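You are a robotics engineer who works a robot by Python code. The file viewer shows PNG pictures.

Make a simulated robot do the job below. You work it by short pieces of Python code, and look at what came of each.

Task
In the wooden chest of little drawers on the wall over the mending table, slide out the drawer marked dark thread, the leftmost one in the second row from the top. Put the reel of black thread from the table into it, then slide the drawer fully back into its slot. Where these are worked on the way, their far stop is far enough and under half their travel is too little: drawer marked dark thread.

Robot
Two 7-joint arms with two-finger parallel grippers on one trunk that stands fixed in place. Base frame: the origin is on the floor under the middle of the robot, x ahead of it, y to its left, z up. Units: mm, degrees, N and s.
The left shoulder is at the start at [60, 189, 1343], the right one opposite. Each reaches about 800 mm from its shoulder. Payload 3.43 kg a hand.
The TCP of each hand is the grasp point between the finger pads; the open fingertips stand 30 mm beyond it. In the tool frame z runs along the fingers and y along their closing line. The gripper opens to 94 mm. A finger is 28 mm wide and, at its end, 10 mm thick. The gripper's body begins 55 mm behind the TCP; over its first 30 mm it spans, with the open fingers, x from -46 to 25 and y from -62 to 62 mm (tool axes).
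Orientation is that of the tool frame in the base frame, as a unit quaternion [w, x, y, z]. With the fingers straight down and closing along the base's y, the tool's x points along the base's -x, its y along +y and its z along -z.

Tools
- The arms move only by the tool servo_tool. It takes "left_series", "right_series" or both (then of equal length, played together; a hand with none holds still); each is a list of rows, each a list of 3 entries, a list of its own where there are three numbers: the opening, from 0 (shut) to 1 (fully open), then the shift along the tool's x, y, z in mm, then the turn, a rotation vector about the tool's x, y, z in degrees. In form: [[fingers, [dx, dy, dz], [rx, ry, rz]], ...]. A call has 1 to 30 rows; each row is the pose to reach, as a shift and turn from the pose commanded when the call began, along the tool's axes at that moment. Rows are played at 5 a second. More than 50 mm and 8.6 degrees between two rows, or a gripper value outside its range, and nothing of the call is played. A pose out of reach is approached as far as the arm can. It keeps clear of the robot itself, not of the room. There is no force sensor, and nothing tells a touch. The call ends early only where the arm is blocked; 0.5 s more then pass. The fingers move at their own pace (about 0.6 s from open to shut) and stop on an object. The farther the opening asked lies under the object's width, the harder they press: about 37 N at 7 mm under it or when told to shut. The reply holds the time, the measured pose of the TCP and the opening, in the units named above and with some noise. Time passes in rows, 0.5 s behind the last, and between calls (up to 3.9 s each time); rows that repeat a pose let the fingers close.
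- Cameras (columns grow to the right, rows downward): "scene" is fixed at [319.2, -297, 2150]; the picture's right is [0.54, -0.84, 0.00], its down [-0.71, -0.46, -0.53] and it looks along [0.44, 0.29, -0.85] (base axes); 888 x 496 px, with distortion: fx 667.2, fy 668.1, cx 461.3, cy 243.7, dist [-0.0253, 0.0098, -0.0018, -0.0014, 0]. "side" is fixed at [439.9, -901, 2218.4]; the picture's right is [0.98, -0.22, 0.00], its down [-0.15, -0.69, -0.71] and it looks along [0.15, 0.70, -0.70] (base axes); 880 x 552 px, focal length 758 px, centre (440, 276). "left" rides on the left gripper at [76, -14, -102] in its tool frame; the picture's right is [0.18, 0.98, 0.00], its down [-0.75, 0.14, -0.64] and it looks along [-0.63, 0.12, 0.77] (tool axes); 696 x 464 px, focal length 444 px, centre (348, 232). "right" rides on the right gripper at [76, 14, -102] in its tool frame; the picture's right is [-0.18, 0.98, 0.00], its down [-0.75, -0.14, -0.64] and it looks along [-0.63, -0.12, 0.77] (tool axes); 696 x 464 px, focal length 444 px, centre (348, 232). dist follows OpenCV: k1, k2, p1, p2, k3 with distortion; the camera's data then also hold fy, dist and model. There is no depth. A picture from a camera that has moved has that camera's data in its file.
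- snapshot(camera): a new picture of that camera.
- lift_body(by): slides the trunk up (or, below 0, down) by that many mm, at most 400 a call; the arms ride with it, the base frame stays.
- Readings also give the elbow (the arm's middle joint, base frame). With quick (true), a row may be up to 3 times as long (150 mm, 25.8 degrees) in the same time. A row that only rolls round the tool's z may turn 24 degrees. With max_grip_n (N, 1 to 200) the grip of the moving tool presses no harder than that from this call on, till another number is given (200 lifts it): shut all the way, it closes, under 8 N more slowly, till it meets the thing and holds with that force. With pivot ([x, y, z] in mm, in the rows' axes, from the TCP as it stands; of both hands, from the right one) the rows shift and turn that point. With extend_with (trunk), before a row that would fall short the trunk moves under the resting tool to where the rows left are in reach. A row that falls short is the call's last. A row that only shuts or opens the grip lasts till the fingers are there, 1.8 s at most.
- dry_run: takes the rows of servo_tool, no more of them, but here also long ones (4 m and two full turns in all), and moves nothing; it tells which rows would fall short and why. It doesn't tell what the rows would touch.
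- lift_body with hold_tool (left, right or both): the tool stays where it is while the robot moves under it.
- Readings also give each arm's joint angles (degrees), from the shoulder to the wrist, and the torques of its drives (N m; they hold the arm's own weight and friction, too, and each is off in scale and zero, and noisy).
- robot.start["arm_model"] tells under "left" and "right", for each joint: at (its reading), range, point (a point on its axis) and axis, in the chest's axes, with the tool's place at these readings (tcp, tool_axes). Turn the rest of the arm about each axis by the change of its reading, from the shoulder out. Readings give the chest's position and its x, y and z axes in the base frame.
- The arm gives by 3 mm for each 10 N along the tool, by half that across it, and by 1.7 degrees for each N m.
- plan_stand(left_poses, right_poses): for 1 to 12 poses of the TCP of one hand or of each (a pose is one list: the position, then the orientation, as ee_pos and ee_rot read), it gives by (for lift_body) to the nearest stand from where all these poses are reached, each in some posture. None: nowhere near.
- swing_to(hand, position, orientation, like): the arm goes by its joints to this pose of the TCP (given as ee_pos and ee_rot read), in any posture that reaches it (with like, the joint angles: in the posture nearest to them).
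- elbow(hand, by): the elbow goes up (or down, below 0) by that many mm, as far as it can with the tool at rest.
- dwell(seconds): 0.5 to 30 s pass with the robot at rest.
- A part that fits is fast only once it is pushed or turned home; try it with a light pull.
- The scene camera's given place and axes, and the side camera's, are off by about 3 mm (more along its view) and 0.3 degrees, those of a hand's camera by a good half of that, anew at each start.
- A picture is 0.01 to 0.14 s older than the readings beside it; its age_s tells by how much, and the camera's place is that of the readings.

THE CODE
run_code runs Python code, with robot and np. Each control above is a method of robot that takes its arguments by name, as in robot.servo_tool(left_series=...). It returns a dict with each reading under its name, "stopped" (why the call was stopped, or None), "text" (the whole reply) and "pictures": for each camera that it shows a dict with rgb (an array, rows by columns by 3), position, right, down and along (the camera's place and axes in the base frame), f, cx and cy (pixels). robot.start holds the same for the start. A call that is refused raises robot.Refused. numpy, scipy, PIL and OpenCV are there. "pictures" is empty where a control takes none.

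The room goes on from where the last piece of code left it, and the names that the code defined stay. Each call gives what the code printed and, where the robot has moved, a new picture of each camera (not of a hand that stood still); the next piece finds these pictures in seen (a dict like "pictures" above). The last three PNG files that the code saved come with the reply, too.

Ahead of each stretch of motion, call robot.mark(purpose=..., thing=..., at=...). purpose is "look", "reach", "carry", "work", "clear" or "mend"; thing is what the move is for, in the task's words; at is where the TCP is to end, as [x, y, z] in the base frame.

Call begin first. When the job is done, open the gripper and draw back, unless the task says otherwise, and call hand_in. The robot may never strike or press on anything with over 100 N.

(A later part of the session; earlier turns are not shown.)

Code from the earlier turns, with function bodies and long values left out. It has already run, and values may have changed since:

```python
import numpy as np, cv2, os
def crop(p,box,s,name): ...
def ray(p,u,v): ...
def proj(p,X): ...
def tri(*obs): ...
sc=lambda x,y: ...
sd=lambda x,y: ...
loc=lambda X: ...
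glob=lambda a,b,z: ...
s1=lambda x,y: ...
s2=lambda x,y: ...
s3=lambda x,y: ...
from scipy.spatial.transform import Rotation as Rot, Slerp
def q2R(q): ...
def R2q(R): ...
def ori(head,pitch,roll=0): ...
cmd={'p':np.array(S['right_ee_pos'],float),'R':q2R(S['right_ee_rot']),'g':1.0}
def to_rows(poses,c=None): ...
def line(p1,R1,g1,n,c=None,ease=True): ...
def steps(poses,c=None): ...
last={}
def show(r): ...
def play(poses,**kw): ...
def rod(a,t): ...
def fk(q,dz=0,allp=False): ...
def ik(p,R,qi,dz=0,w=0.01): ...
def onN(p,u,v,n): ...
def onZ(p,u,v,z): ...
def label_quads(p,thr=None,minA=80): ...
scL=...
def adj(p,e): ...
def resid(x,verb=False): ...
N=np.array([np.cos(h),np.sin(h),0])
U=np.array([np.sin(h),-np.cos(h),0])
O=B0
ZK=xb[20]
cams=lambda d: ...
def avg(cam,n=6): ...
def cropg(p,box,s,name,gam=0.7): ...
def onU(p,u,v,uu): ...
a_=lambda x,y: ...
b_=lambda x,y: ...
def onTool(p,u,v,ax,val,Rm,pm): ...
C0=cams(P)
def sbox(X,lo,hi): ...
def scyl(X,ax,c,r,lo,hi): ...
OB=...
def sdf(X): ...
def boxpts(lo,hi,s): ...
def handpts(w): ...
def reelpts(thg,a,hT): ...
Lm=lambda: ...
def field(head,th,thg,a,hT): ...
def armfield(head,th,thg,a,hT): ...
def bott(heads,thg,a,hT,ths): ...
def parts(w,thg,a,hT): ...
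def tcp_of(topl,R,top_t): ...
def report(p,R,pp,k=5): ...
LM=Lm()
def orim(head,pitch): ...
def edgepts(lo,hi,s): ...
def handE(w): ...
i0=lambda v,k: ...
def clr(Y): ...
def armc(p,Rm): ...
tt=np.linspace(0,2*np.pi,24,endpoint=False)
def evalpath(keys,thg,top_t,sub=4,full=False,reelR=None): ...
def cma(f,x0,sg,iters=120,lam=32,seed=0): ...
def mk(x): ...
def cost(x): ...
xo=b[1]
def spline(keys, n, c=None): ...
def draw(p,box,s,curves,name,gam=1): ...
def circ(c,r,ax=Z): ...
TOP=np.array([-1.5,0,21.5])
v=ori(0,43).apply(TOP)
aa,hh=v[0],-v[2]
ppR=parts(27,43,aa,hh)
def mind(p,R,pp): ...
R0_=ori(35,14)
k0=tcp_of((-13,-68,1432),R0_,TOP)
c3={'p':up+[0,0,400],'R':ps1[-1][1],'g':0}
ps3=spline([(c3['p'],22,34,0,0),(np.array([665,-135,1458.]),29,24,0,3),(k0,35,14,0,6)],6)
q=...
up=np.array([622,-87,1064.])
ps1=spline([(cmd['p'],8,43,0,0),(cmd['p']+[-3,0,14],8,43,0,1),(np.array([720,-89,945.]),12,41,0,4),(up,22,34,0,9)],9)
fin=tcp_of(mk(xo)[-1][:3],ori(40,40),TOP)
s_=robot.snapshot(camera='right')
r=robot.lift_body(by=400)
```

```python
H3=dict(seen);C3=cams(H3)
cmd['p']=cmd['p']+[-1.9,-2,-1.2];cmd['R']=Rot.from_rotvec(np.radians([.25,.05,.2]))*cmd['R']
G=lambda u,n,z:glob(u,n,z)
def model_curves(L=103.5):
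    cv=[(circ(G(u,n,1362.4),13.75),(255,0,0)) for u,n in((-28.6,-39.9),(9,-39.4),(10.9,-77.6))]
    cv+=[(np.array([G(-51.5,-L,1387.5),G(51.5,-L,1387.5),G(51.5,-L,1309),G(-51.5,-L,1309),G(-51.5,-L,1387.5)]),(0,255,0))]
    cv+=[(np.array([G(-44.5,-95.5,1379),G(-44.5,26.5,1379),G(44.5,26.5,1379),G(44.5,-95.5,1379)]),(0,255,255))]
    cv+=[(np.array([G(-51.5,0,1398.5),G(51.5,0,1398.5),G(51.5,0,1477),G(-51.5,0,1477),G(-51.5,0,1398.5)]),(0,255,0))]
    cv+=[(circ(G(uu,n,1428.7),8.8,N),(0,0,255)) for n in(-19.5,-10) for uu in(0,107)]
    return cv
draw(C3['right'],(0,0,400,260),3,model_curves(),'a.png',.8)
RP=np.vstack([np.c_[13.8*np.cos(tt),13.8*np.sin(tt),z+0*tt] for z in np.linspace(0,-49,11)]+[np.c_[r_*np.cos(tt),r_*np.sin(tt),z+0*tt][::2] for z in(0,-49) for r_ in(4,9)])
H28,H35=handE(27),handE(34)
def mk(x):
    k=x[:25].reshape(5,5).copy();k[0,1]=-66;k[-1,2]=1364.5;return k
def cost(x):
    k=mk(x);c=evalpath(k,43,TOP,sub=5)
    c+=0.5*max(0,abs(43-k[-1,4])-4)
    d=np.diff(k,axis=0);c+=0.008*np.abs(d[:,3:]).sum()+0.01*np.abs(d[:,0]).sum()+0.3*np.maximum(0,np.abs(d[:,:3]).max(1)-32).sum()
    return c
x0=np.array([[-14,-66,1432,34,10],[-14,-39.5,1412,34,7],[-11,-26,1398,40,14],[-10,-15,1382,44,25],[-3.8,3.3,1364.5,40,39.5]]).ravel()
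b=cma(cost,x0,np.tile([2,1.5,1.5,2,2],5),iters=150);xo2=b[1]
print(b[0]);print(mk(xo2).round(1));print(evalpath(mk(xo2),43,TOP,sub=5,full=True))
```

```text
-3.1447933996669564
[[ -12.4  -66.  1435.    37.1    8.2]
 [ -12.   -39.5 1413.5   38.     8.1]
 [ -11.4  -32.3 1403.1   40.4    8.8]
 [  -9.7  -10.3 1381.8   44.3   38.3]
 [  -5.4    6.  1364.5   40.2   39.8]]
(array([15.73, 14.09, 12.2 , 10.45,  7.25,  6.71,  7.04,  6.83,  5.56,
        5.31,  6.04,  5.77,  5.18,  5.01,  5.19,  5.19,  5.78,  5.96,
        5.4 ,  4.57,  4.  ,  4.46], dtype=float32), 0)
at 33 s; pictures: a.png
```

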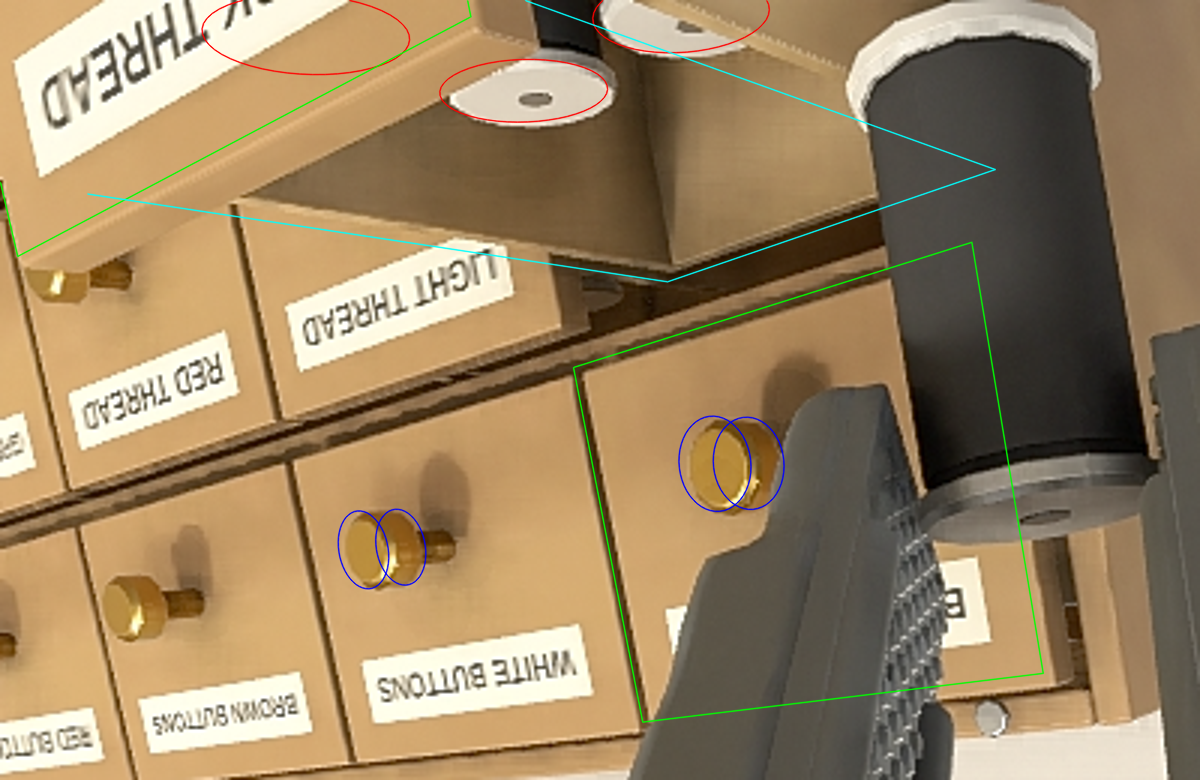

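```python
KK=mk(xo2)
def kp(k,g=0,off=np.zeros(3)):
    R=ori(k[3],k[4]);return (tcp_of(np.array(k[:3])+off,R,TOP),R,g)
ka=KK[0]+(KK[1]-KK[0])*0.3
ps3=spline([(cmd['p'],22.2,34,0,0),(np.array([655,-128,1460.]),29,22,0,3),(kp(ka)[0],ka[3],ka[4],0,7)],7);print(steps(ps3))
print([round(float(mind(p,R,ppR))) for p,R,g in ps3])
rest=[kp(KK[1]),kp(KK[2])]+[kp(KK[2]+(KK[3]-KK[2])*s/5) for s in range(1,6)]+[kp(KK[3]+(KK[4]-KK[3])*s/3) for s in range(1,4)]
d=robot.dry_run(right_series=to_rows(ps3+rest))['text'];print(d)
if 'every row' in d and min(mind(p,R,ppR) for p,R,g in ps3)>11:
    r=play(ps3)
```

```text
(7, np.float64(20.4), np.float64(4.7))
[24, 17, 19, 23, 20, 19, 13]
every row is in reach
stopped None t 34.8 pos [ 704.5 -139.1 1430.9] loc [ -14.2  -80.3 1430.9] err [-0.1 -1.3  0.8] rot err [ 0.08 -0.38  0.03] w 26.5
 joints [8.7, 53.7, -13.5, 90.3, 115.7, 52.3, -136.5] torq [-0.22, -16.59, -9.17, -4.57, 0.65, 0.83, 0.13] chest [1.9, 0.1, 1416.3] elbow [315.4, -225.3, 1610.9]
at 35 s; pictures: scene, right, side
```

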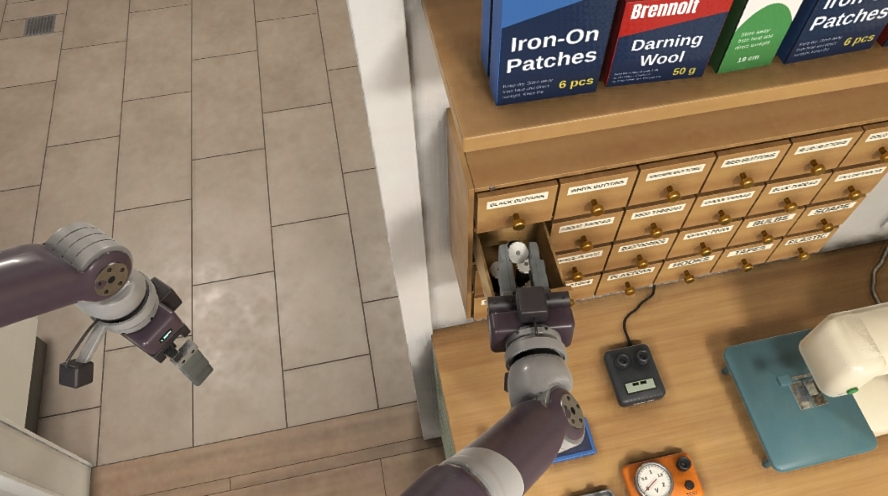

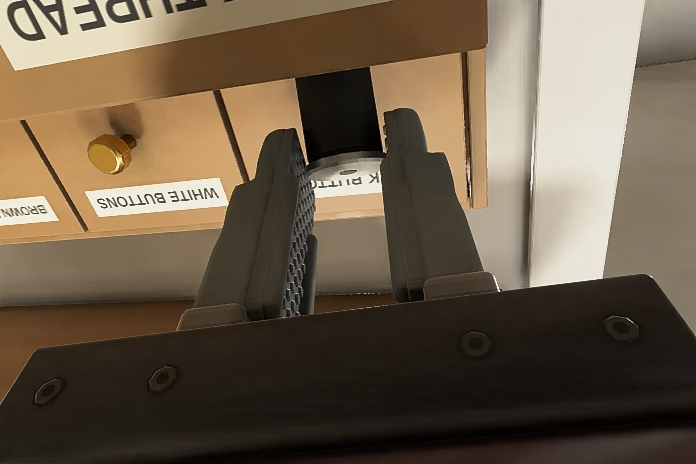

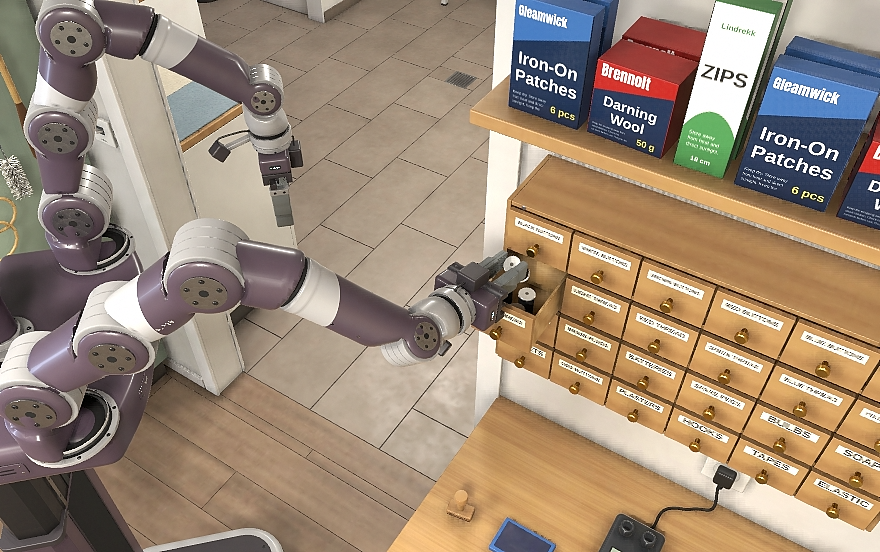

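```python
def handcurves(p,R,w=27,reel=True):
    cv=[]
    if reel:
        ax=R.apply(ori(0,43).inv().apply([0,0,1]));t=p+R.apply(TOP)
        cv+=[(circ(t,13.75,ax),(255,0,255)),(circ(t+.5*ax,2.5,ax),(255,0,255)),(circ(t-49*ax,13.75,ax),(255,128,0))]
    for s in(1,-1):
        cv+=[(p+R.apply(np.array([[-14,s*w/2,-44],[-14,s*w/2,30],[-14,s*(w/2+10),30],[-14,s*(w/2+10),0],[-14,s*(w/2+15),0],[-14,s*(w/2+15),-44]])),(255,255,0))]
    cv+=[(p+R.apply(np.array([[-46,16,-64],[-46,-16,-64],[-46,-16,-98],[-46,16,-98],[-46,16,-64]])),(255,255,0))]
    return cv
H4=dict(seen);H4['scene']=avg('scene',3);H4['side']=avg('side',3);C4=cams(H4)
cv=model_curves()[:3]+model_curves()[6:8]+handcurves(cmd['p'],cmd['R'])
draw(C4['scene'],(470,205,580,325),9,cv,'a.png',.8);draw(C4['side'],(450,230,570,340),9,cv,'b.png',.8)
print(ka)
```

```text
[ -12.25  -58.05 1428.56   37.42    8.19]
at 35 s; pictures: a.png, b.png
```

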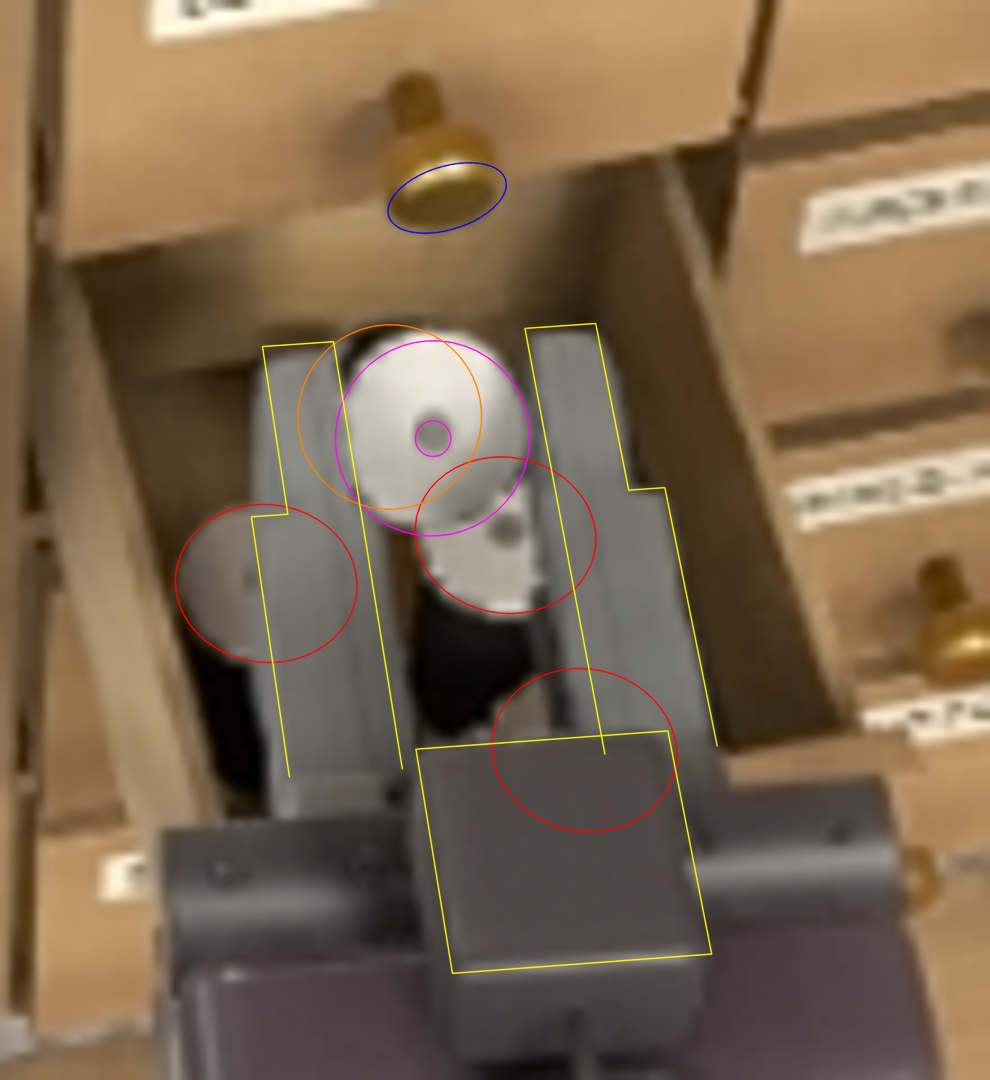

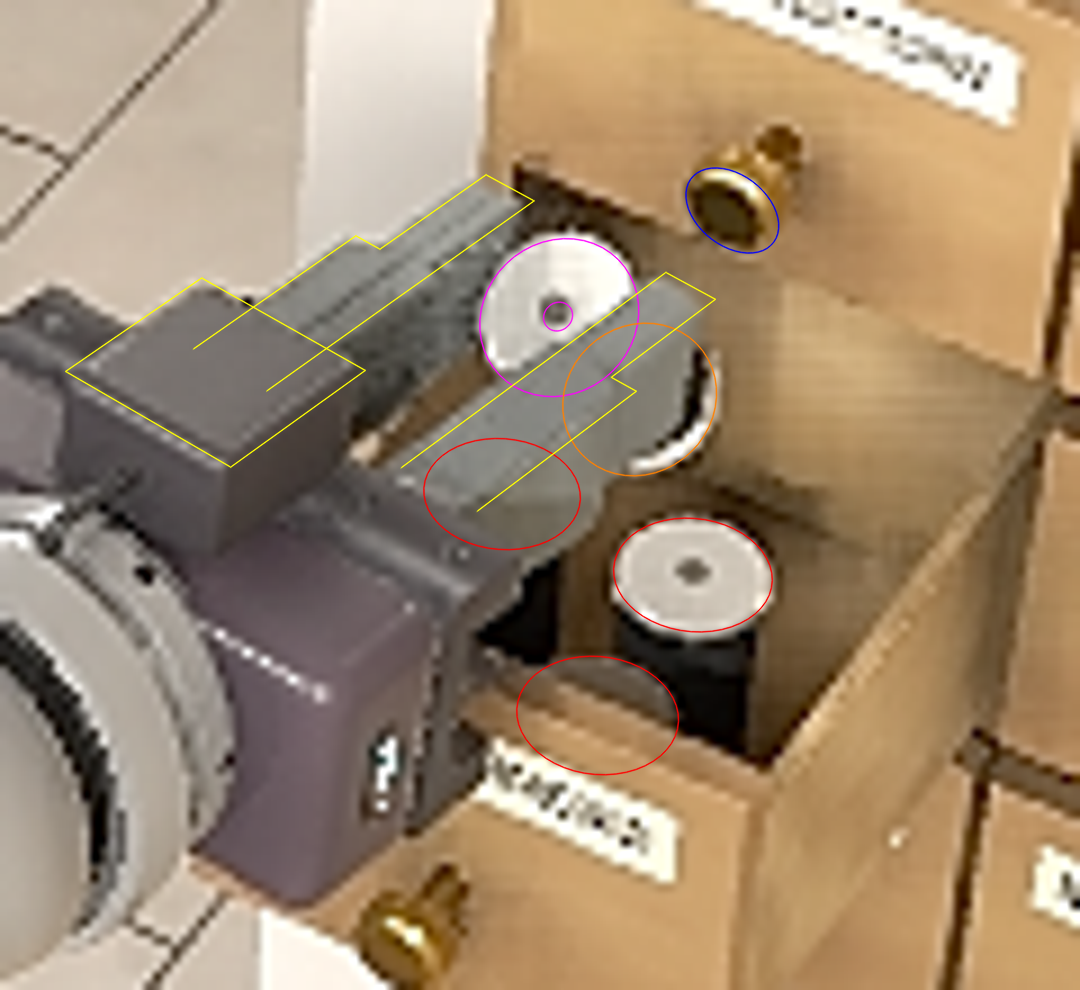

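```python
from scipy.interpolate import PchipInterpolator
f=PchipInterpolator([0,3.5,5.5,15,20],np.array([ka,KK[1],KK[2],KK[3],KK[4]]))
seq=[kp(f(t),0,np.array([0,-.3,-.3])) for t in range(1,21)];print(steps(seq))
def ppreal():
    d=parts(27,None,0,0);d['reel']=RP@orim(0,43)+TOP;return d
ppR=ppreal()
for i,(p,R,g) in enumerate(seq): print(i+1,f(i+1).round(1),report(p,R,ppR,3))
print(robot.dry_run(right_series=to_rows(seq))['text'])
```

```text
(20, np.float64(7.2), np.float64(4.4))
1 [ -12.2  -52.  1424.6   37.5    8.2] [(11.0, 'reel', 'knob'), (13.6, 'reel', 'A'), (13.6, 'reel', 'B')]
2 [ -12.2  -46.5 1420.4   37.6    8.1] [(9.0, 'reel', 'knob'), (10.0, 'reel', 'B'), (10.2, 'reel', 'A')]
3 [ -12.1  -41.7 1415.8   37.9    8.1] [(7.4, 'reel', 'B'), (7.9, 'reel', 'knob'), (8.6, 'reel', 'A')]
4 [ -11.9  -37.5 1410.8   38.4    8.2] [(7.3, 'reel', 'knob'), (7.7, 'reel', 'B'), (8.2, 'tipR', 'knob')]
5 [ -11.5  -33.9 1405.2   39.9    8.6] [(5.8, 'tipR', 'knob'), (7.6, 'reel', 'B'), (7.8, 'body', 'front')]
6 [ -11.2  -30.9 1401.4   40.8    9.3] [(5.1, 'body', 'front'), (6.4, 'carL', 'front'), (6.4, 'carR', 'front')]
7 [ -11.   -28.2 1398.5   41.4   11.2] [(3.4, 'body', 'front'), (5.8, 'carL', 'front'), (5.8, 'carR', 'front')]
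8 [ -10.9  -25.8 1396.1   42.    14.3] [(2.3, 'body', 'front'), (7.0, 'reel', 'A'), (7.0, 'reel', 'B')]
9 [ -10.8  -23.7 1394.    42.6   18.2] [(4.7, 'body', 'front'), (6.2, 'reel', 'A'), (6.5, 'reel', 'B')]
10 [ -10.6  -21.6 1392.1   43.1   22.5] [(5.4, 'reel', 'A'), (5.7, 'reel', 'B'), (7.7, 'finL', 'Lwall')]
11 [ -10.5  -19.5 1390.3   43.5   26.9] [(5.1, 'reel', 'A'), (5.5, 'reel', 'B'), (6.0, 'tipL', 'upper')]
12 [ -10.4  -17.5 1388.5   43.8   31. ] [(5.0, 'tipL', 'upper'), (5.3, 'reel', 'A'), (5.5, 'reel', 'B')]
13 [ -10.2  -15.3 1386.5   44.1   34.5] [(5.6, 'reel', 'A'), (5.7, 'reel', 'B'), (5.8, 'tipL', 'upper')]
14 [ -10.   -12.9 1384.3   44.2   37.1] [(6.3, 'reel', 'B'), (6.5, 'reel', 'A'), (6.5, 'tipL', 'upper')]
15 [  -9.7  -10.3 1381.8   44.3   38.3] [(5.6, 'tipL', 'divider'), (5.9, 'tipR', 'divider'), (6.8, 'finL', 'Lwall')]
16 [  -9.2   -7.4 1378.8   44.1   38.8] [(6.2, 'tipL', 'divider'), (6.4, 'finL', 'Lwall'), (6.5, 'tipR', 'divider')]
17 [  -8.5   -4.3 1375.6   43.5   39.2] [(6.6, 'tipL', 'divider'), (6.8, 'finL', 'Lwall'), (6.9, 'tipR', 'B')]
18 [  -7.5   -1.  1372.    42.5   39.5] [(6.2, 'tipR', 'B'), (7.0, 'tipL', 'divider'), (7.1, 'finL', 'Lwall')]
19 [  -6.5    2.5 1368.3   41.4   39.7] [(5.4, 'tipR', 'B'), (6.9, 'finR', 'B'), (7.1, 'tipL', 'A')]
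20 [  -5.4    6.  1364.5   40.2   39.8] [(4.3, 'reel', 'back'), (4.4, 'tipL', 'back'), (4.5, 'finR', 'B')]
every row is in reach
at 35 s; pictures: scene, side
```

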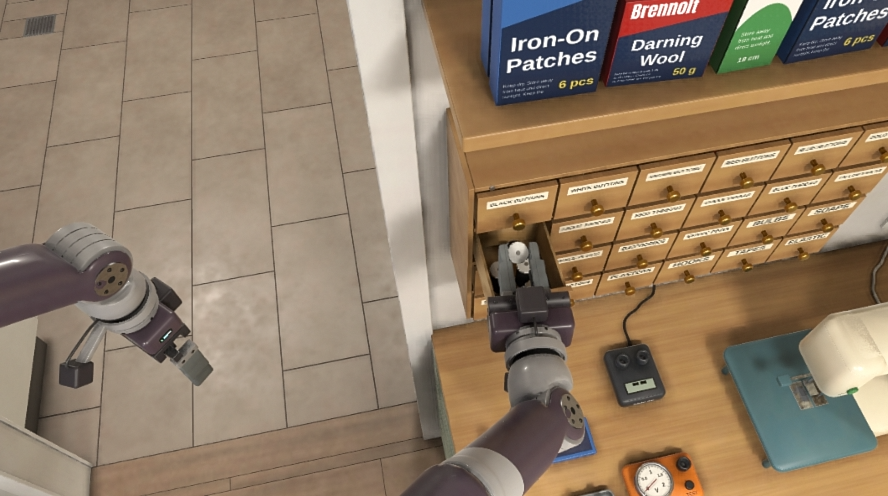

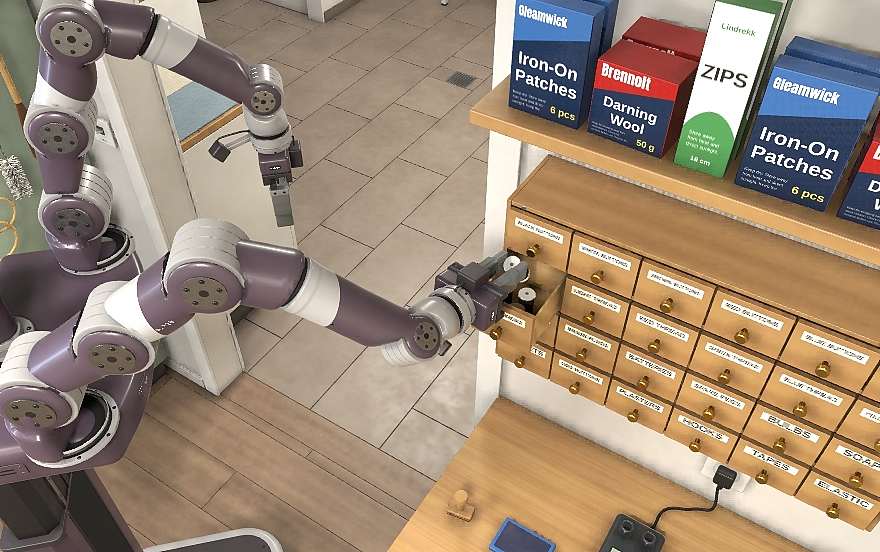

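```python
from scipy.interpolate import interp1d
f=interp1d([0,4,6,16,21],np.array([ka,KK[1],KK[2],KK[3],KK[4]]),axis=0)
OFF=np.array([0,-.3,-.2])
seq=[kp(f(t),0,OFF) for t in range(1,22)];print(steps(seq))
cl=[report(p,R,ppR,1)[0] for p,R,g in seq];print(cl)
if min(c[0] for c in cl[:16])>4.5:
    r=play(seq[:16])
```

```text
(21, np.float64(6.3), np.float64(3.0))
[(12.0, 'reel', 'knob'), (10.4, 'reel', 'B'), (7.6, 'reel', 'B'), (7.3, 'reel', 'knob'), (6.4, 'tipR', 'knob'), (6.3, 'body', 'front'), (5.6, 'body', 'front'), (5.8, 'body', 'front'), (5.7, 'reel', 'A'), (5.9, 'reel', 'A'), (5.5, 'reel', 'A'), (5.4, 'tipL', 'upper'), (4.4, 'tipL', 'upper'), (5.5, 'tipL', 'upper'), (6.3, 'tipL', 'divider'), (5.5, 'tipL', 'divider'), (6.0, 'tipL', 'divider'), (6.5, 'tipL', 'divider'), (5.9, 'tipR', 'B'), (5.3, 'tipR', 'B'), (4.3, 'reel', 'back')]
at 35 s; pictures: none, as the robot has not moved
```

```python
r=play(seq[:16])
H5=dict(robot.snapshot(camera='scene')['pictures']);H5.update(robot.snapshot(camera='side')['pictures']);C5=cams(H5)
cv=model_curves()[:3]+model_curves()[6:8]+handcurves(cmd['p'],cmd['R'])
draw(C5['scene'],(470,205,580,325),9,cv,'a.png',.7);draw(C5['side'],(450,230,570,340),9,cv,'b.png',.7)
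```

```text
stopped None t 38.5 pos [ 745.  -105.8 1394.7] loc [  -9.2  -28.1 1394.7] err [ 0.7 -0.3  1. ] rot err [ 0.23 -0.08  0.04] w 26.4
 joints [3.1, 69.9, -17.8, 49.4, 49.4, 50.0, -70.7] torq [0.35, -19.51, -10.38, -4.71, 0.79, -0.29, 0.02] chest [1.8, 0.7, 1415.4] elbow [356.3, -205.0, 1536.9]
at 39 s; pictures: scene, right, side, a.png, b.png
```

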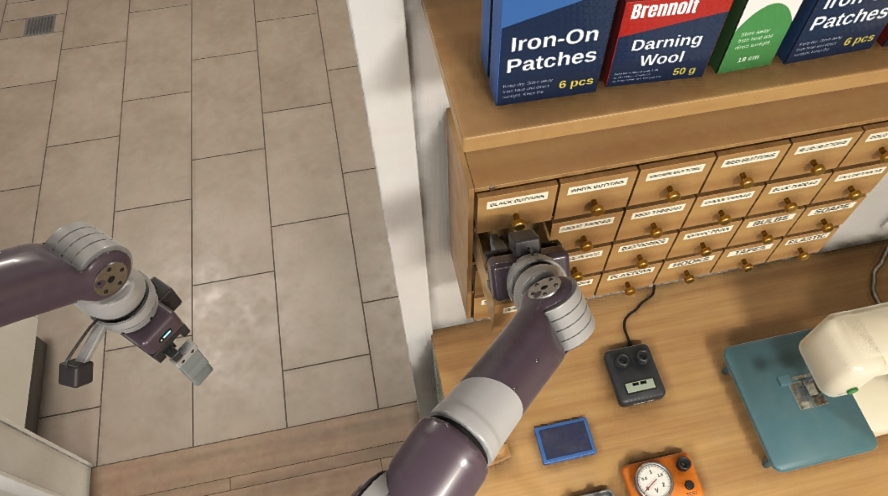

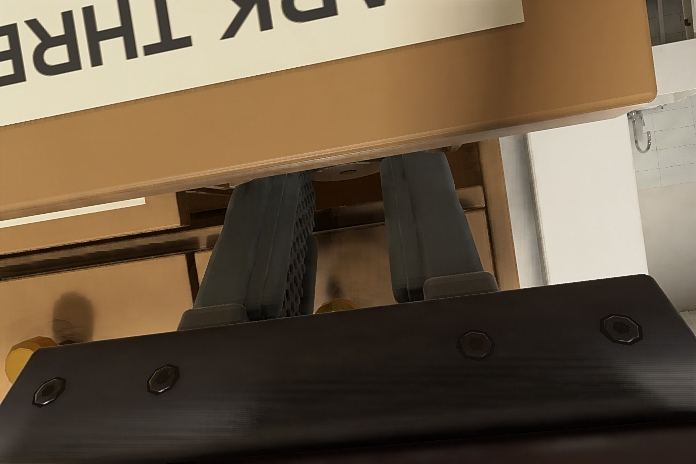

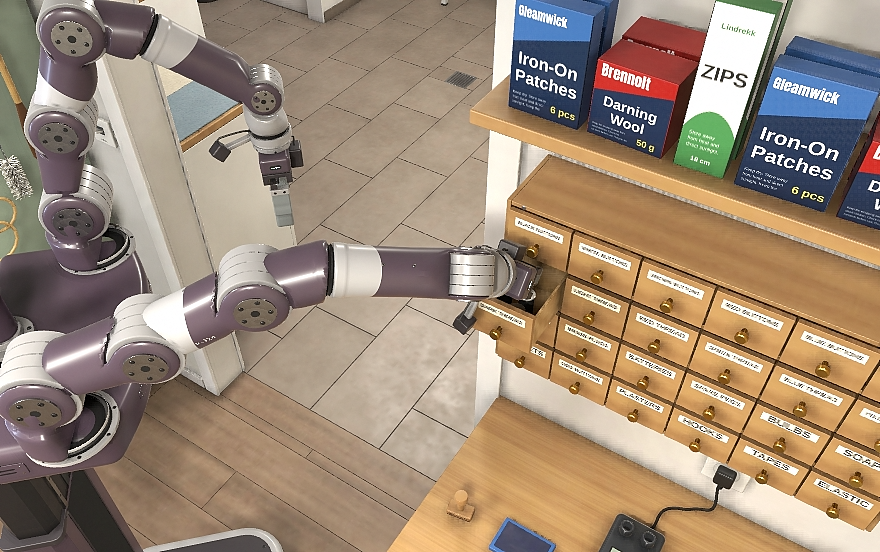

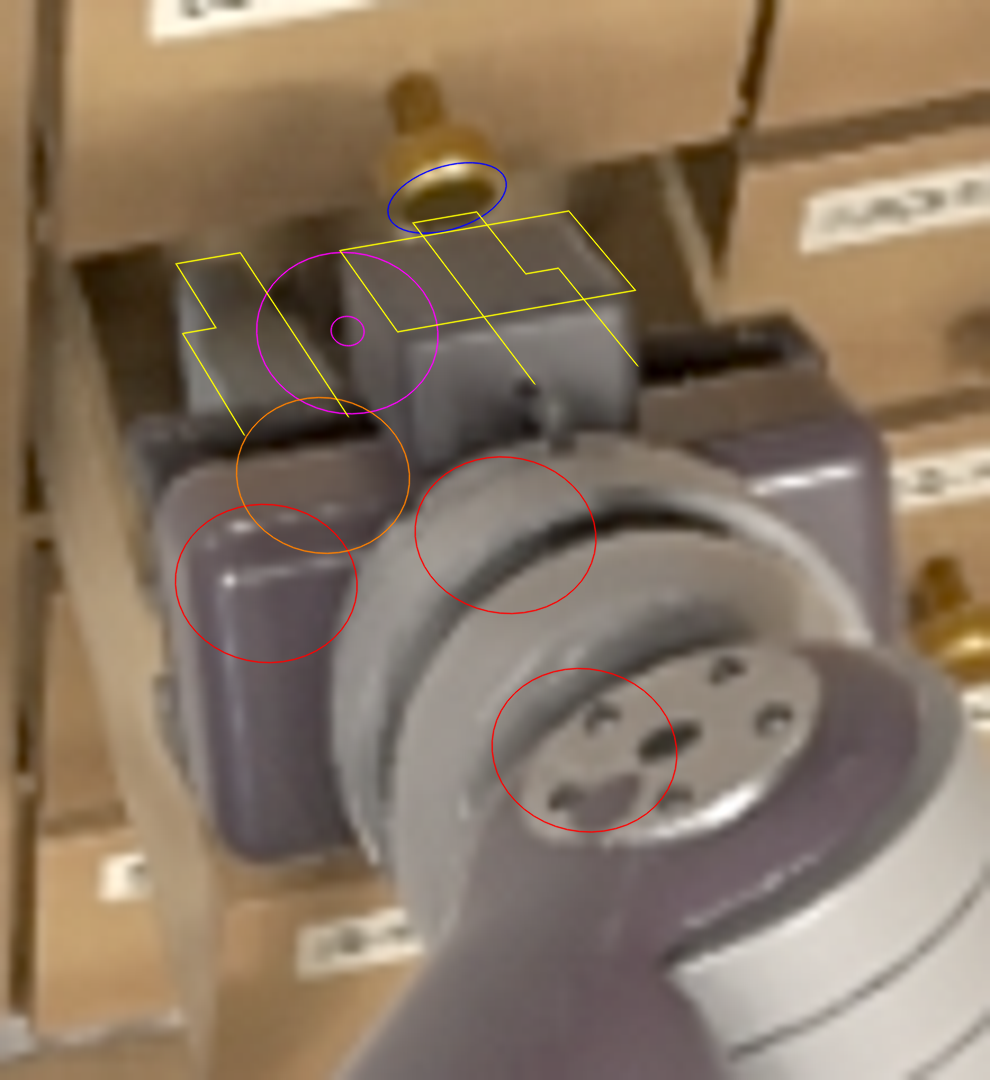

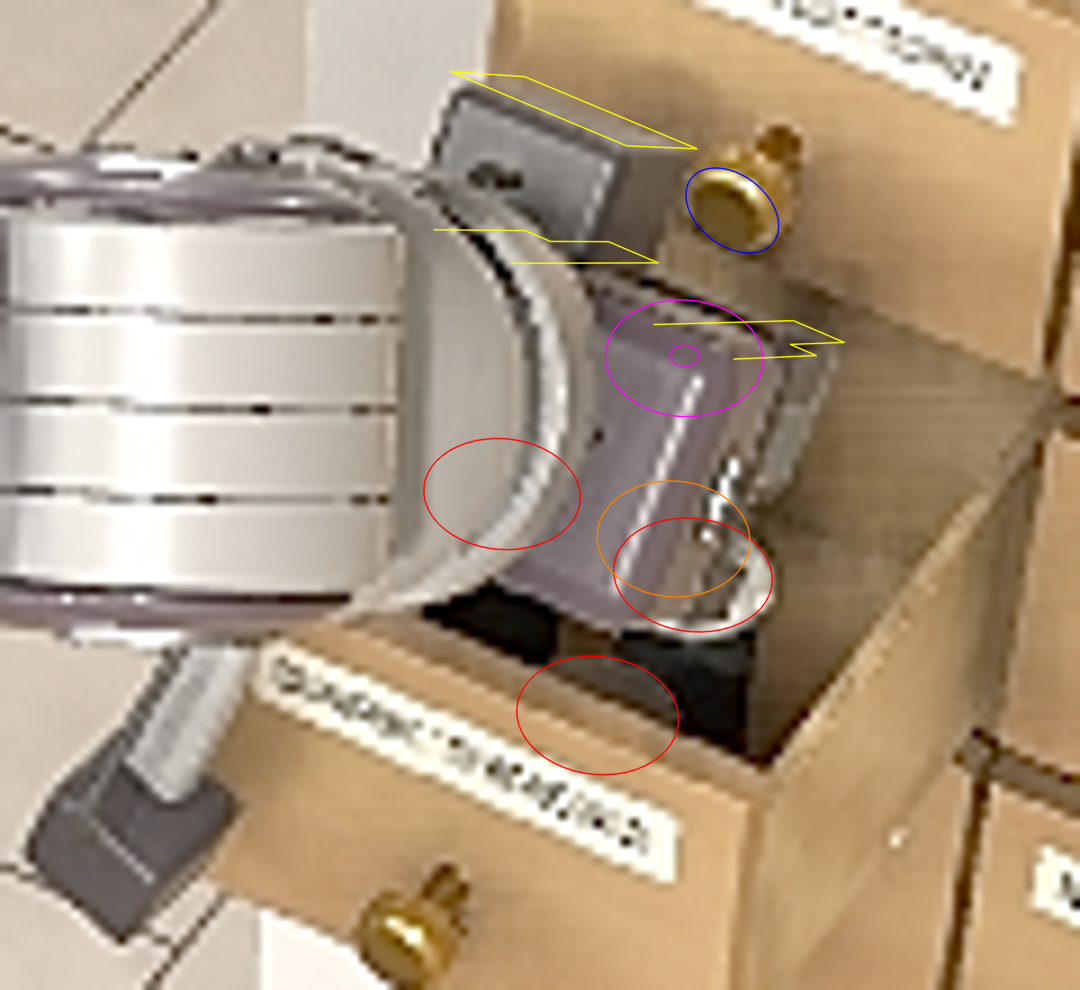

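```python
K4=np.array([-5,5.3,1363.4,40,40.6])
f2=interp1d([0,5],np.array([KK[3],K4]),axis=0)
dn=[kp(f2(t),0,OFF) for t in (1.2,2.4,3.5,4.4,5)];print(steps(dn))
for p,R,g in dn:print(report(p,R,ppR,4),armc(p,R.as_matrix()))
print(robot.dry_run(right_series=to_rows(dn))['text'])
pf,Rf,_=dn[-1]
OB['new']=lambda X:scyl(X,2,(K4[0]+.1,K4[1]+1),13.75,1313.5,1362.5)
pp35=parts(35,None,0,0);print('open',report(pf,Rf,pp35,8))
tz=Rf.apply([0,0,1]);c4={'p':pf,'R':Rf,'g':35/94}
Rp=ori(41,33);tipc=np.array([-14,0,29.5])
def pushpose(nf): return glob(1,nf,ZK+1)-Rp.apply(tipc)
out=spline([(pf,40,40.6,35/94,0),(pf-12*tz+[0,0,2],40,40.6,35/94,2),(pf-34*tz+[0,0,5]+1.5*U,40,40.6,35/94,4),(glob(-8,-100,1436),38,39,.3,7),(glob(-4,-158,1408),38,36,.1,10),(pushpose(-140),41,33,0,14)],14)
print(steps(out,c4))
for p,R,g in out:print(loc(p),round(g*94),report(p,R,parts(max(g*94,4),None,0,0),3))
print(robot.dry_run(right_series=to_rows(dn+out+[(pushpose(n),Rp,0) for n in(-110,-80,-50,-18)]))['text'])
```

```text
(5, np.float64(5.8), np.float64(1.2))
[(6.4, 'tipL', 'divider'), (6.7, 'finL', 'Lwall'), (6.9, 'tipR', 'B'), (7.1, 'tipR', 'divider')] (np.float64(580.3288588077867), np.float64(50.21698479933259))
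[(5.8, 'tipR', 'B'), (7.0, 'finL', 'Lwall'), (7.2, 'tipL', 'A'), (7.2, 'tipL', 'divider')] (np.float64(581.923096345984), np.float64(49.76320311252486))
[(4.9, 'tipR', 'B'), (6.7, 'tipL', 'A'), (7.3, 'finL', 'Lwall'), (7.6, 'finR', 'B')] (np.float64(583.512357095636), np.float64(49.50921504543116))
[(4.0, 'tipR', 'B'), (4.6, 'finR', 'B'), (6.2, 'finL', 'A'), (6.2, 'tipL', 'A')] (np.float64(584.9039061460982), np.float64(49.446443172284))
[(3.6, 'finR', 'B'), (3.6, 'tipR', 'B'), (4.9, 'tipL', 'back'), (5.7, 'reel', 'back')] (np.float64(585.8772971427192), np.float64(49.49592368837428))
every row is in reach
open [(3.5, 'finL', 'Lwall'), (3.6, 'finR', 'B'), (3.6, 'tipR', 'B'), (3.7, 'tipL', 'new'), (3.8, 'tipR', 'new'), (4.6, 'tipL', 'back'), (6.0, 'finL', 'A'), (6.8, 'tipL', 'A')]
(14, np.float64(26.7), np.float64(1.3))
[  -7.   -16.  1380.1] 35 [(3.4, 'finL', 'Lwall'), (3.6, 'tipR', 'new'), (3.9, 'tipL', 'new')]
[  -7.3  -21.3 1385.9] 35 [(3.7, 'finL', 'Lwall'), (5.1, 'tipR', 'B'), (5.3, 'tipL', 'new')]
[  -7.3  -28.2 1393.7] 35 [(5.3, 'tipL', 'divider'), (5.4, 'finL', 'Lwall'), (6.2, 'tipL', 'upper')]
[  -7.2  -38.  1403.2] 35 [(5.3, 'tipL', 'upper'), (8.5, 'tipR', 'upper'), (10.0, 'tipR', 'B')]
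[  -7.6  -54.7 1416. ] 34 [(13.0, 'tipL', 'Lwall')]
[  -8.1  -77.6 1429.6] 31 []
[  -8. -100. 1436.] 28 []
[  -6.9 -122.5 1431.3] 23 [(13.8, 'tipL', 'front')]
[  -5.4 -144.6 1420.4] 15 []
[  -4. -158. 1408.] 9 []
[  -3.  -163.7 1395.2] 6 []
[  -2.1 -168.3 1380.1] 3 []
[  -1.5 -171.2 1363. ] 1 []
[  -1.2 -172.3 1344. ] 0 [(13.9, 'tipL', 'myknob')]
every row is in reach
at 39 s; pictures: scene, side
```

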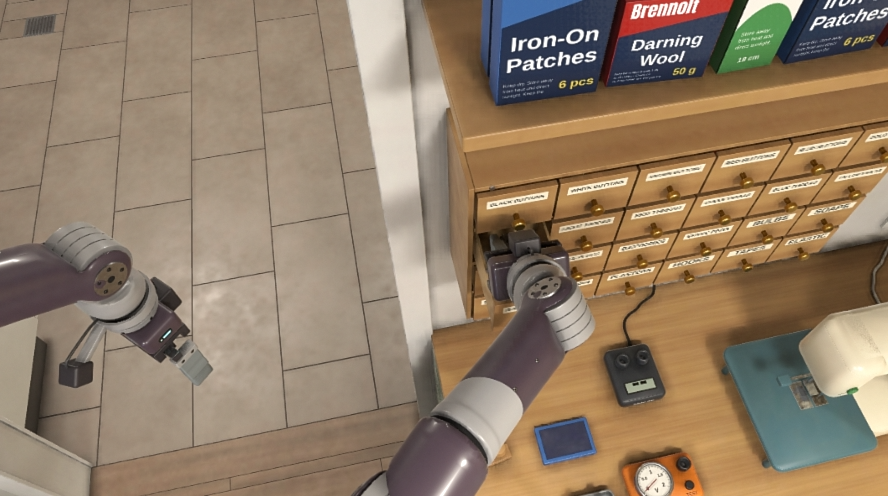

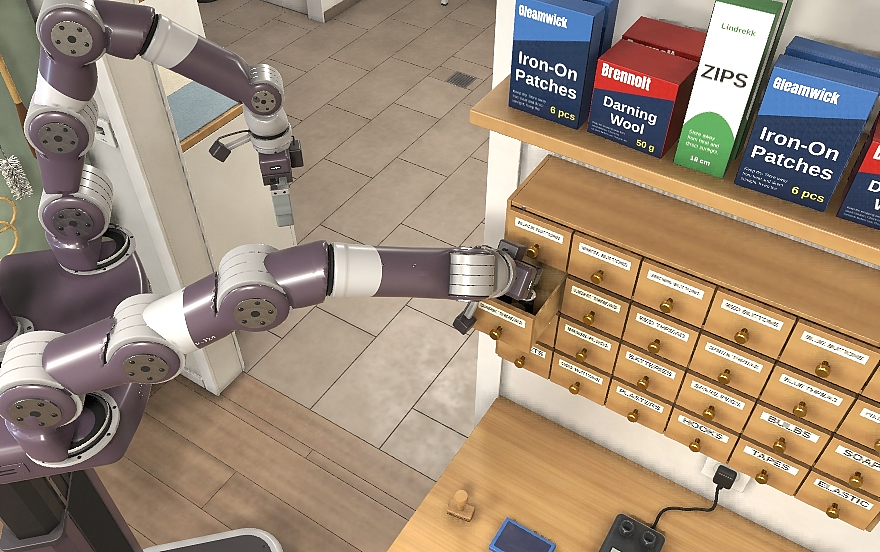

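```python
r=play(dn)
e=np.array(r['right_ee_pos'])-cmd['p']
if not r['stopped'] and np.linalg.norm(e)<4:
    robot.mark(purpose="clear",thing="reel of black thread",at=[float(v) for v in out[6][0]])
    r=play([(pf,Rf,35/94)]+out[:7])
    if not r['stopped']:
        robot.mark(purpose="reach",thing="knob of the drawer marked dark thread",at=[float(v) for v in out[-1][0]])
        r=play(out[7:])
```

```text
stopped None t 40.3 pos [ 758.4  -98.  1376.9] loc [  -5.2  -13.1 1376.9] err [ 0.3 -1.5  0.8] rot err [ 0.2  -0.11 -0.02] w 26.4
 joints [0.9, 73.5, -17.1, 42.8, 42.3, 47.8, -60.7] torq [-0.11, -18.64, -10.24, -4.72, 0.54, -0.26, 0.08] chest [1.4, 0.7, 1415.4] elbow [364.1, -192.9, 1522.4]
stopped None t 42.6 pos [ 695.2 -158.1 1435.9] loc [  -7.3 -100.3 1435.9] err [ 0.3 -0.7 -0.1] rot err [ 0.18 -0.44 -0.11] w 28.3
 joints [7.5, 51.0, -15.8, 74.9, 54.5, 42.9, -78.1] torq [-0.65, -16.46, -9.55, -5.23, 0.67, -0.07, 0.08] chest [2.9, -1.0, 1416.3] elbow [300.6, -221.8, 1625.8]
stopped None t 45.1 pos [ 648.9 -214.9 1344.4] loc [   0.1 -173.2 1344.4] err [ 0.3 -1.6  0.4] rot err [-0.07 -0.04  0.12] w 0.0
 joints [16.8, 50.0, -7.6, 89.8, 81.7, 45.9, -119.3] torq [-0.19, -16.38, -8.88, -3.91, 0.74, 0.52, 0.07] chest [3.1, 0.1, 1416.1] elbow [302.4, -261.5, 1614.2]
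at 45 s; pictures: scene, right, side
```

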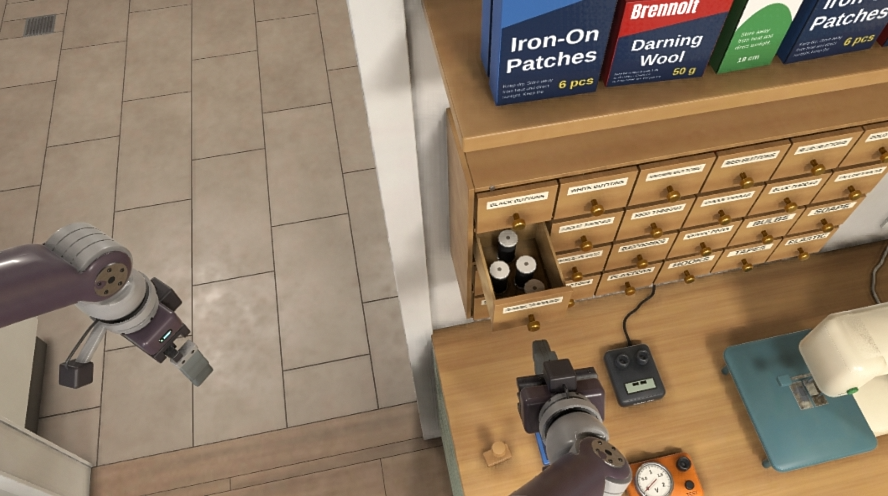

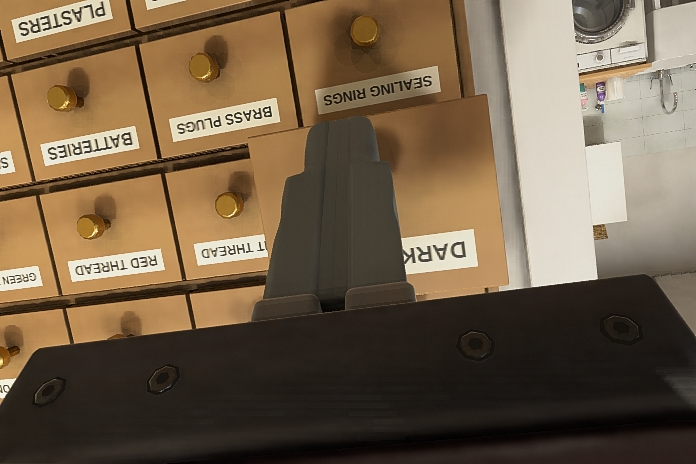

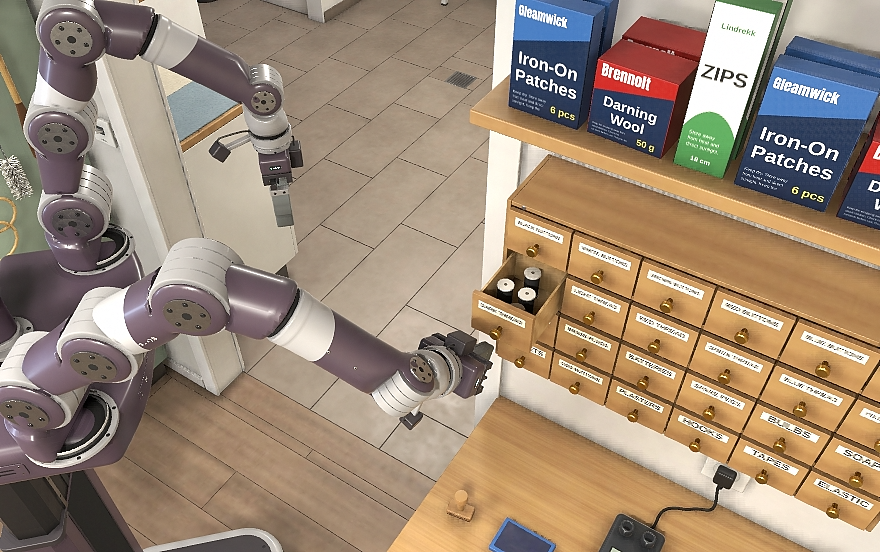

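```python
H6=dict(seen);C6=cams(H6)
cv=model_curves()[:3]+[(circ(G(K4[0],K4[1]+1,1362.4),13.75),(255,0,255)),(circ(G(0,-123,ZK),8.8,N),(0,0,255))]+handcurves(cmd['p'],cmd['R'],0,False)
draw(C6['scene'],(470,205,590,385),6,cv,'a.png',.7)
print(onTool(C6['right'],342,117,0,14,q2R(last['right_ee_rot']),np.array(last['right_ee_pos'])))
print('knob',loc(onN(C6['right'],365,31,-20.7)),loc(onN(C6['right'],227,205,-20.7)))
```

```text
[14.   -0.16 33.29]
knob [   1.1  -20.7 1249.1] [ 107.9  -20.7 1337.8]
at 45 s; pictures: a.png
```

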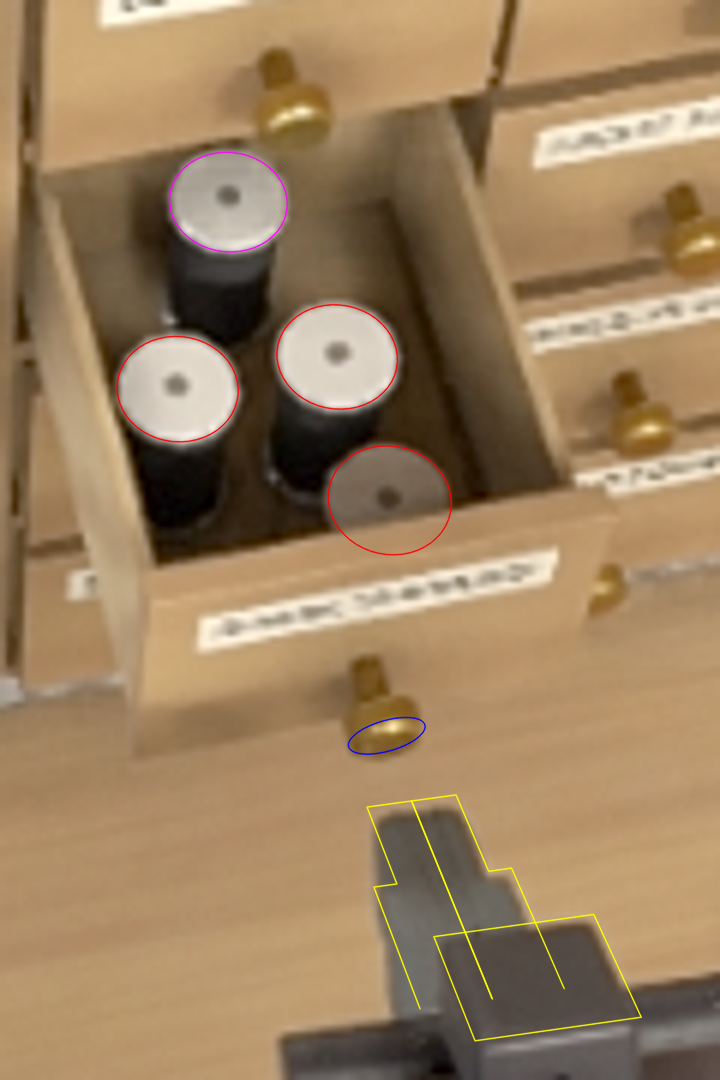

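```python
robot.mark(purpose="work",thing="drawer marked dark thread",at=[float(v) for v in pushpose(-16.5)])
nsq=[-131,-124,-117,-107,-95,-82,-69,-57,-46,-37,-30,-24,-19.5,-16.5]
ps=[(pushpose(n),Rp,0) for n in nsq];print(steps(ps))
r=play(ps)
```

```text
(14, np.float64(13.0), np.float64(0.0))
stopped None t 48.2 pos [ 734.6 -128.7 1344. ] loc [  -0.3  -51.6 1344. ] err [-1.4 -2.7 -0. ] rot err [-0.15  0.03  0.23] w 0.0
 joints [5.4, 64.8, -12.0, 65.0, 70.5, 40.1, -95.2] torq [-2.53, -19.12, -11.82, -6.59, 1.35, 0.07, 0.09] chest [0.1, -1.8, 1416.1] elbow [349.1, -218.5, 1550.3]
at 48 s; pictures: scene, right, side
```

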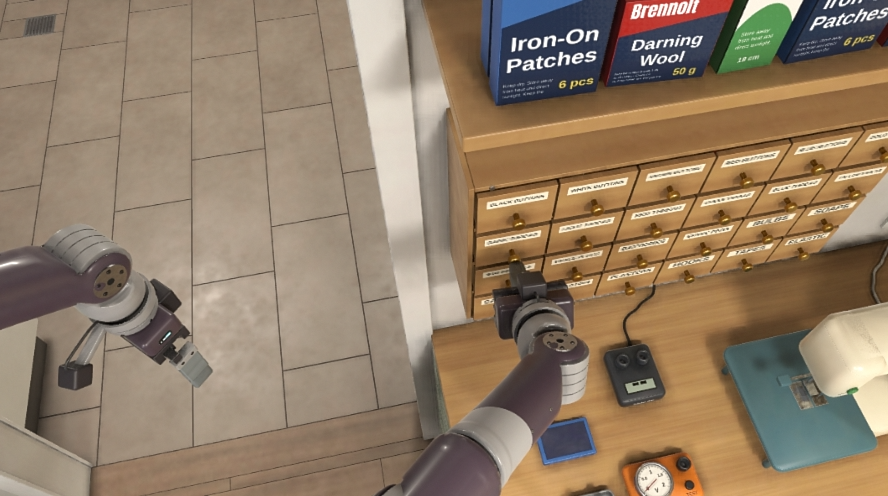

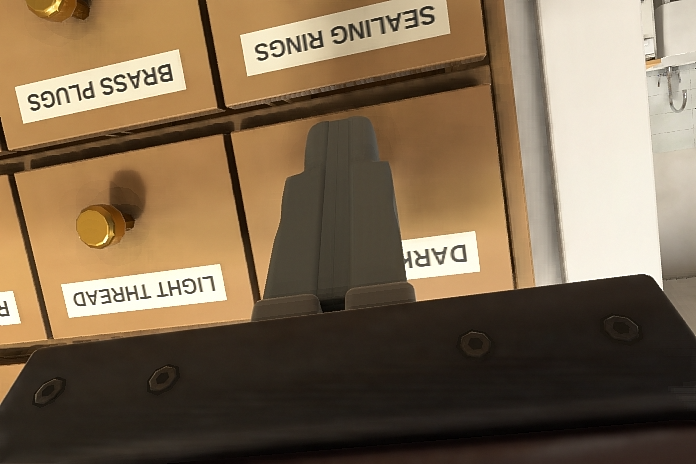

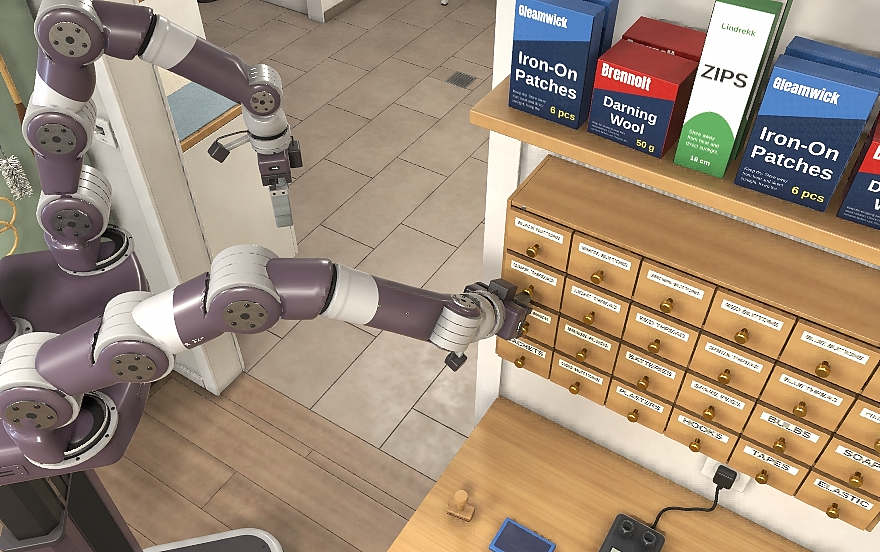

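```python
def lab(p,t,near):
    return min(label_quads(p,t),key=lambda c:np.linalg.norm(c[0]-near))[0]
now=lab(avg('scene',3),135,scL[(2,1)]);print('scene',now,scL[(2,1)])
per_mm=proj(C0['scene'],G(0,-1,1370))-proj(C0['scene'],G(0,0,1370));gap=(now-scL[(2,1)])@per_mm/(per_mm@per_mm);print('gap mm',gap)
if abs(gap)<0.8:
    end=glob(-15,-175,1350)
    robot.mark(purpose="clear",thing="drawer marked dark thread",at=[float(v) for v in end])
    ps=spline([(cmd['p'],41,33,0,0),(cmd['p']-14*N,41,33,0,1),(cmd['p']-60*N,38,34,.5,3),(end,30,36,1,6)],6);print(steps(ps))
    r=play(ps,max_grip_n=200)
```

```text
scene [512.39 238.01] (512.41, 238.03)
gap mm -0.04025077326436981
(6, np.float64(24.3), np.float64(3.2))
stopped None t 49.9 pos [ 635.9 -208.  1349.2] loc [ -13.9 -177.5 1349.2] err [-1.  -2.5 -0.8] rot err [-0.06 -0.26  0.38] w 93.9
 joints [13.3, 41.2, -3.3, 97.8, 91.4, 33.9, -120.7] torq [-0.63, -14.73, -8.66, -4.27, 0.51, 0.47, 0.08] chest [1.1, -1.3, 1415.3] elbow [283.5, -241.4, 1638.4]
at 50 s; pictures: scene, right, side
```

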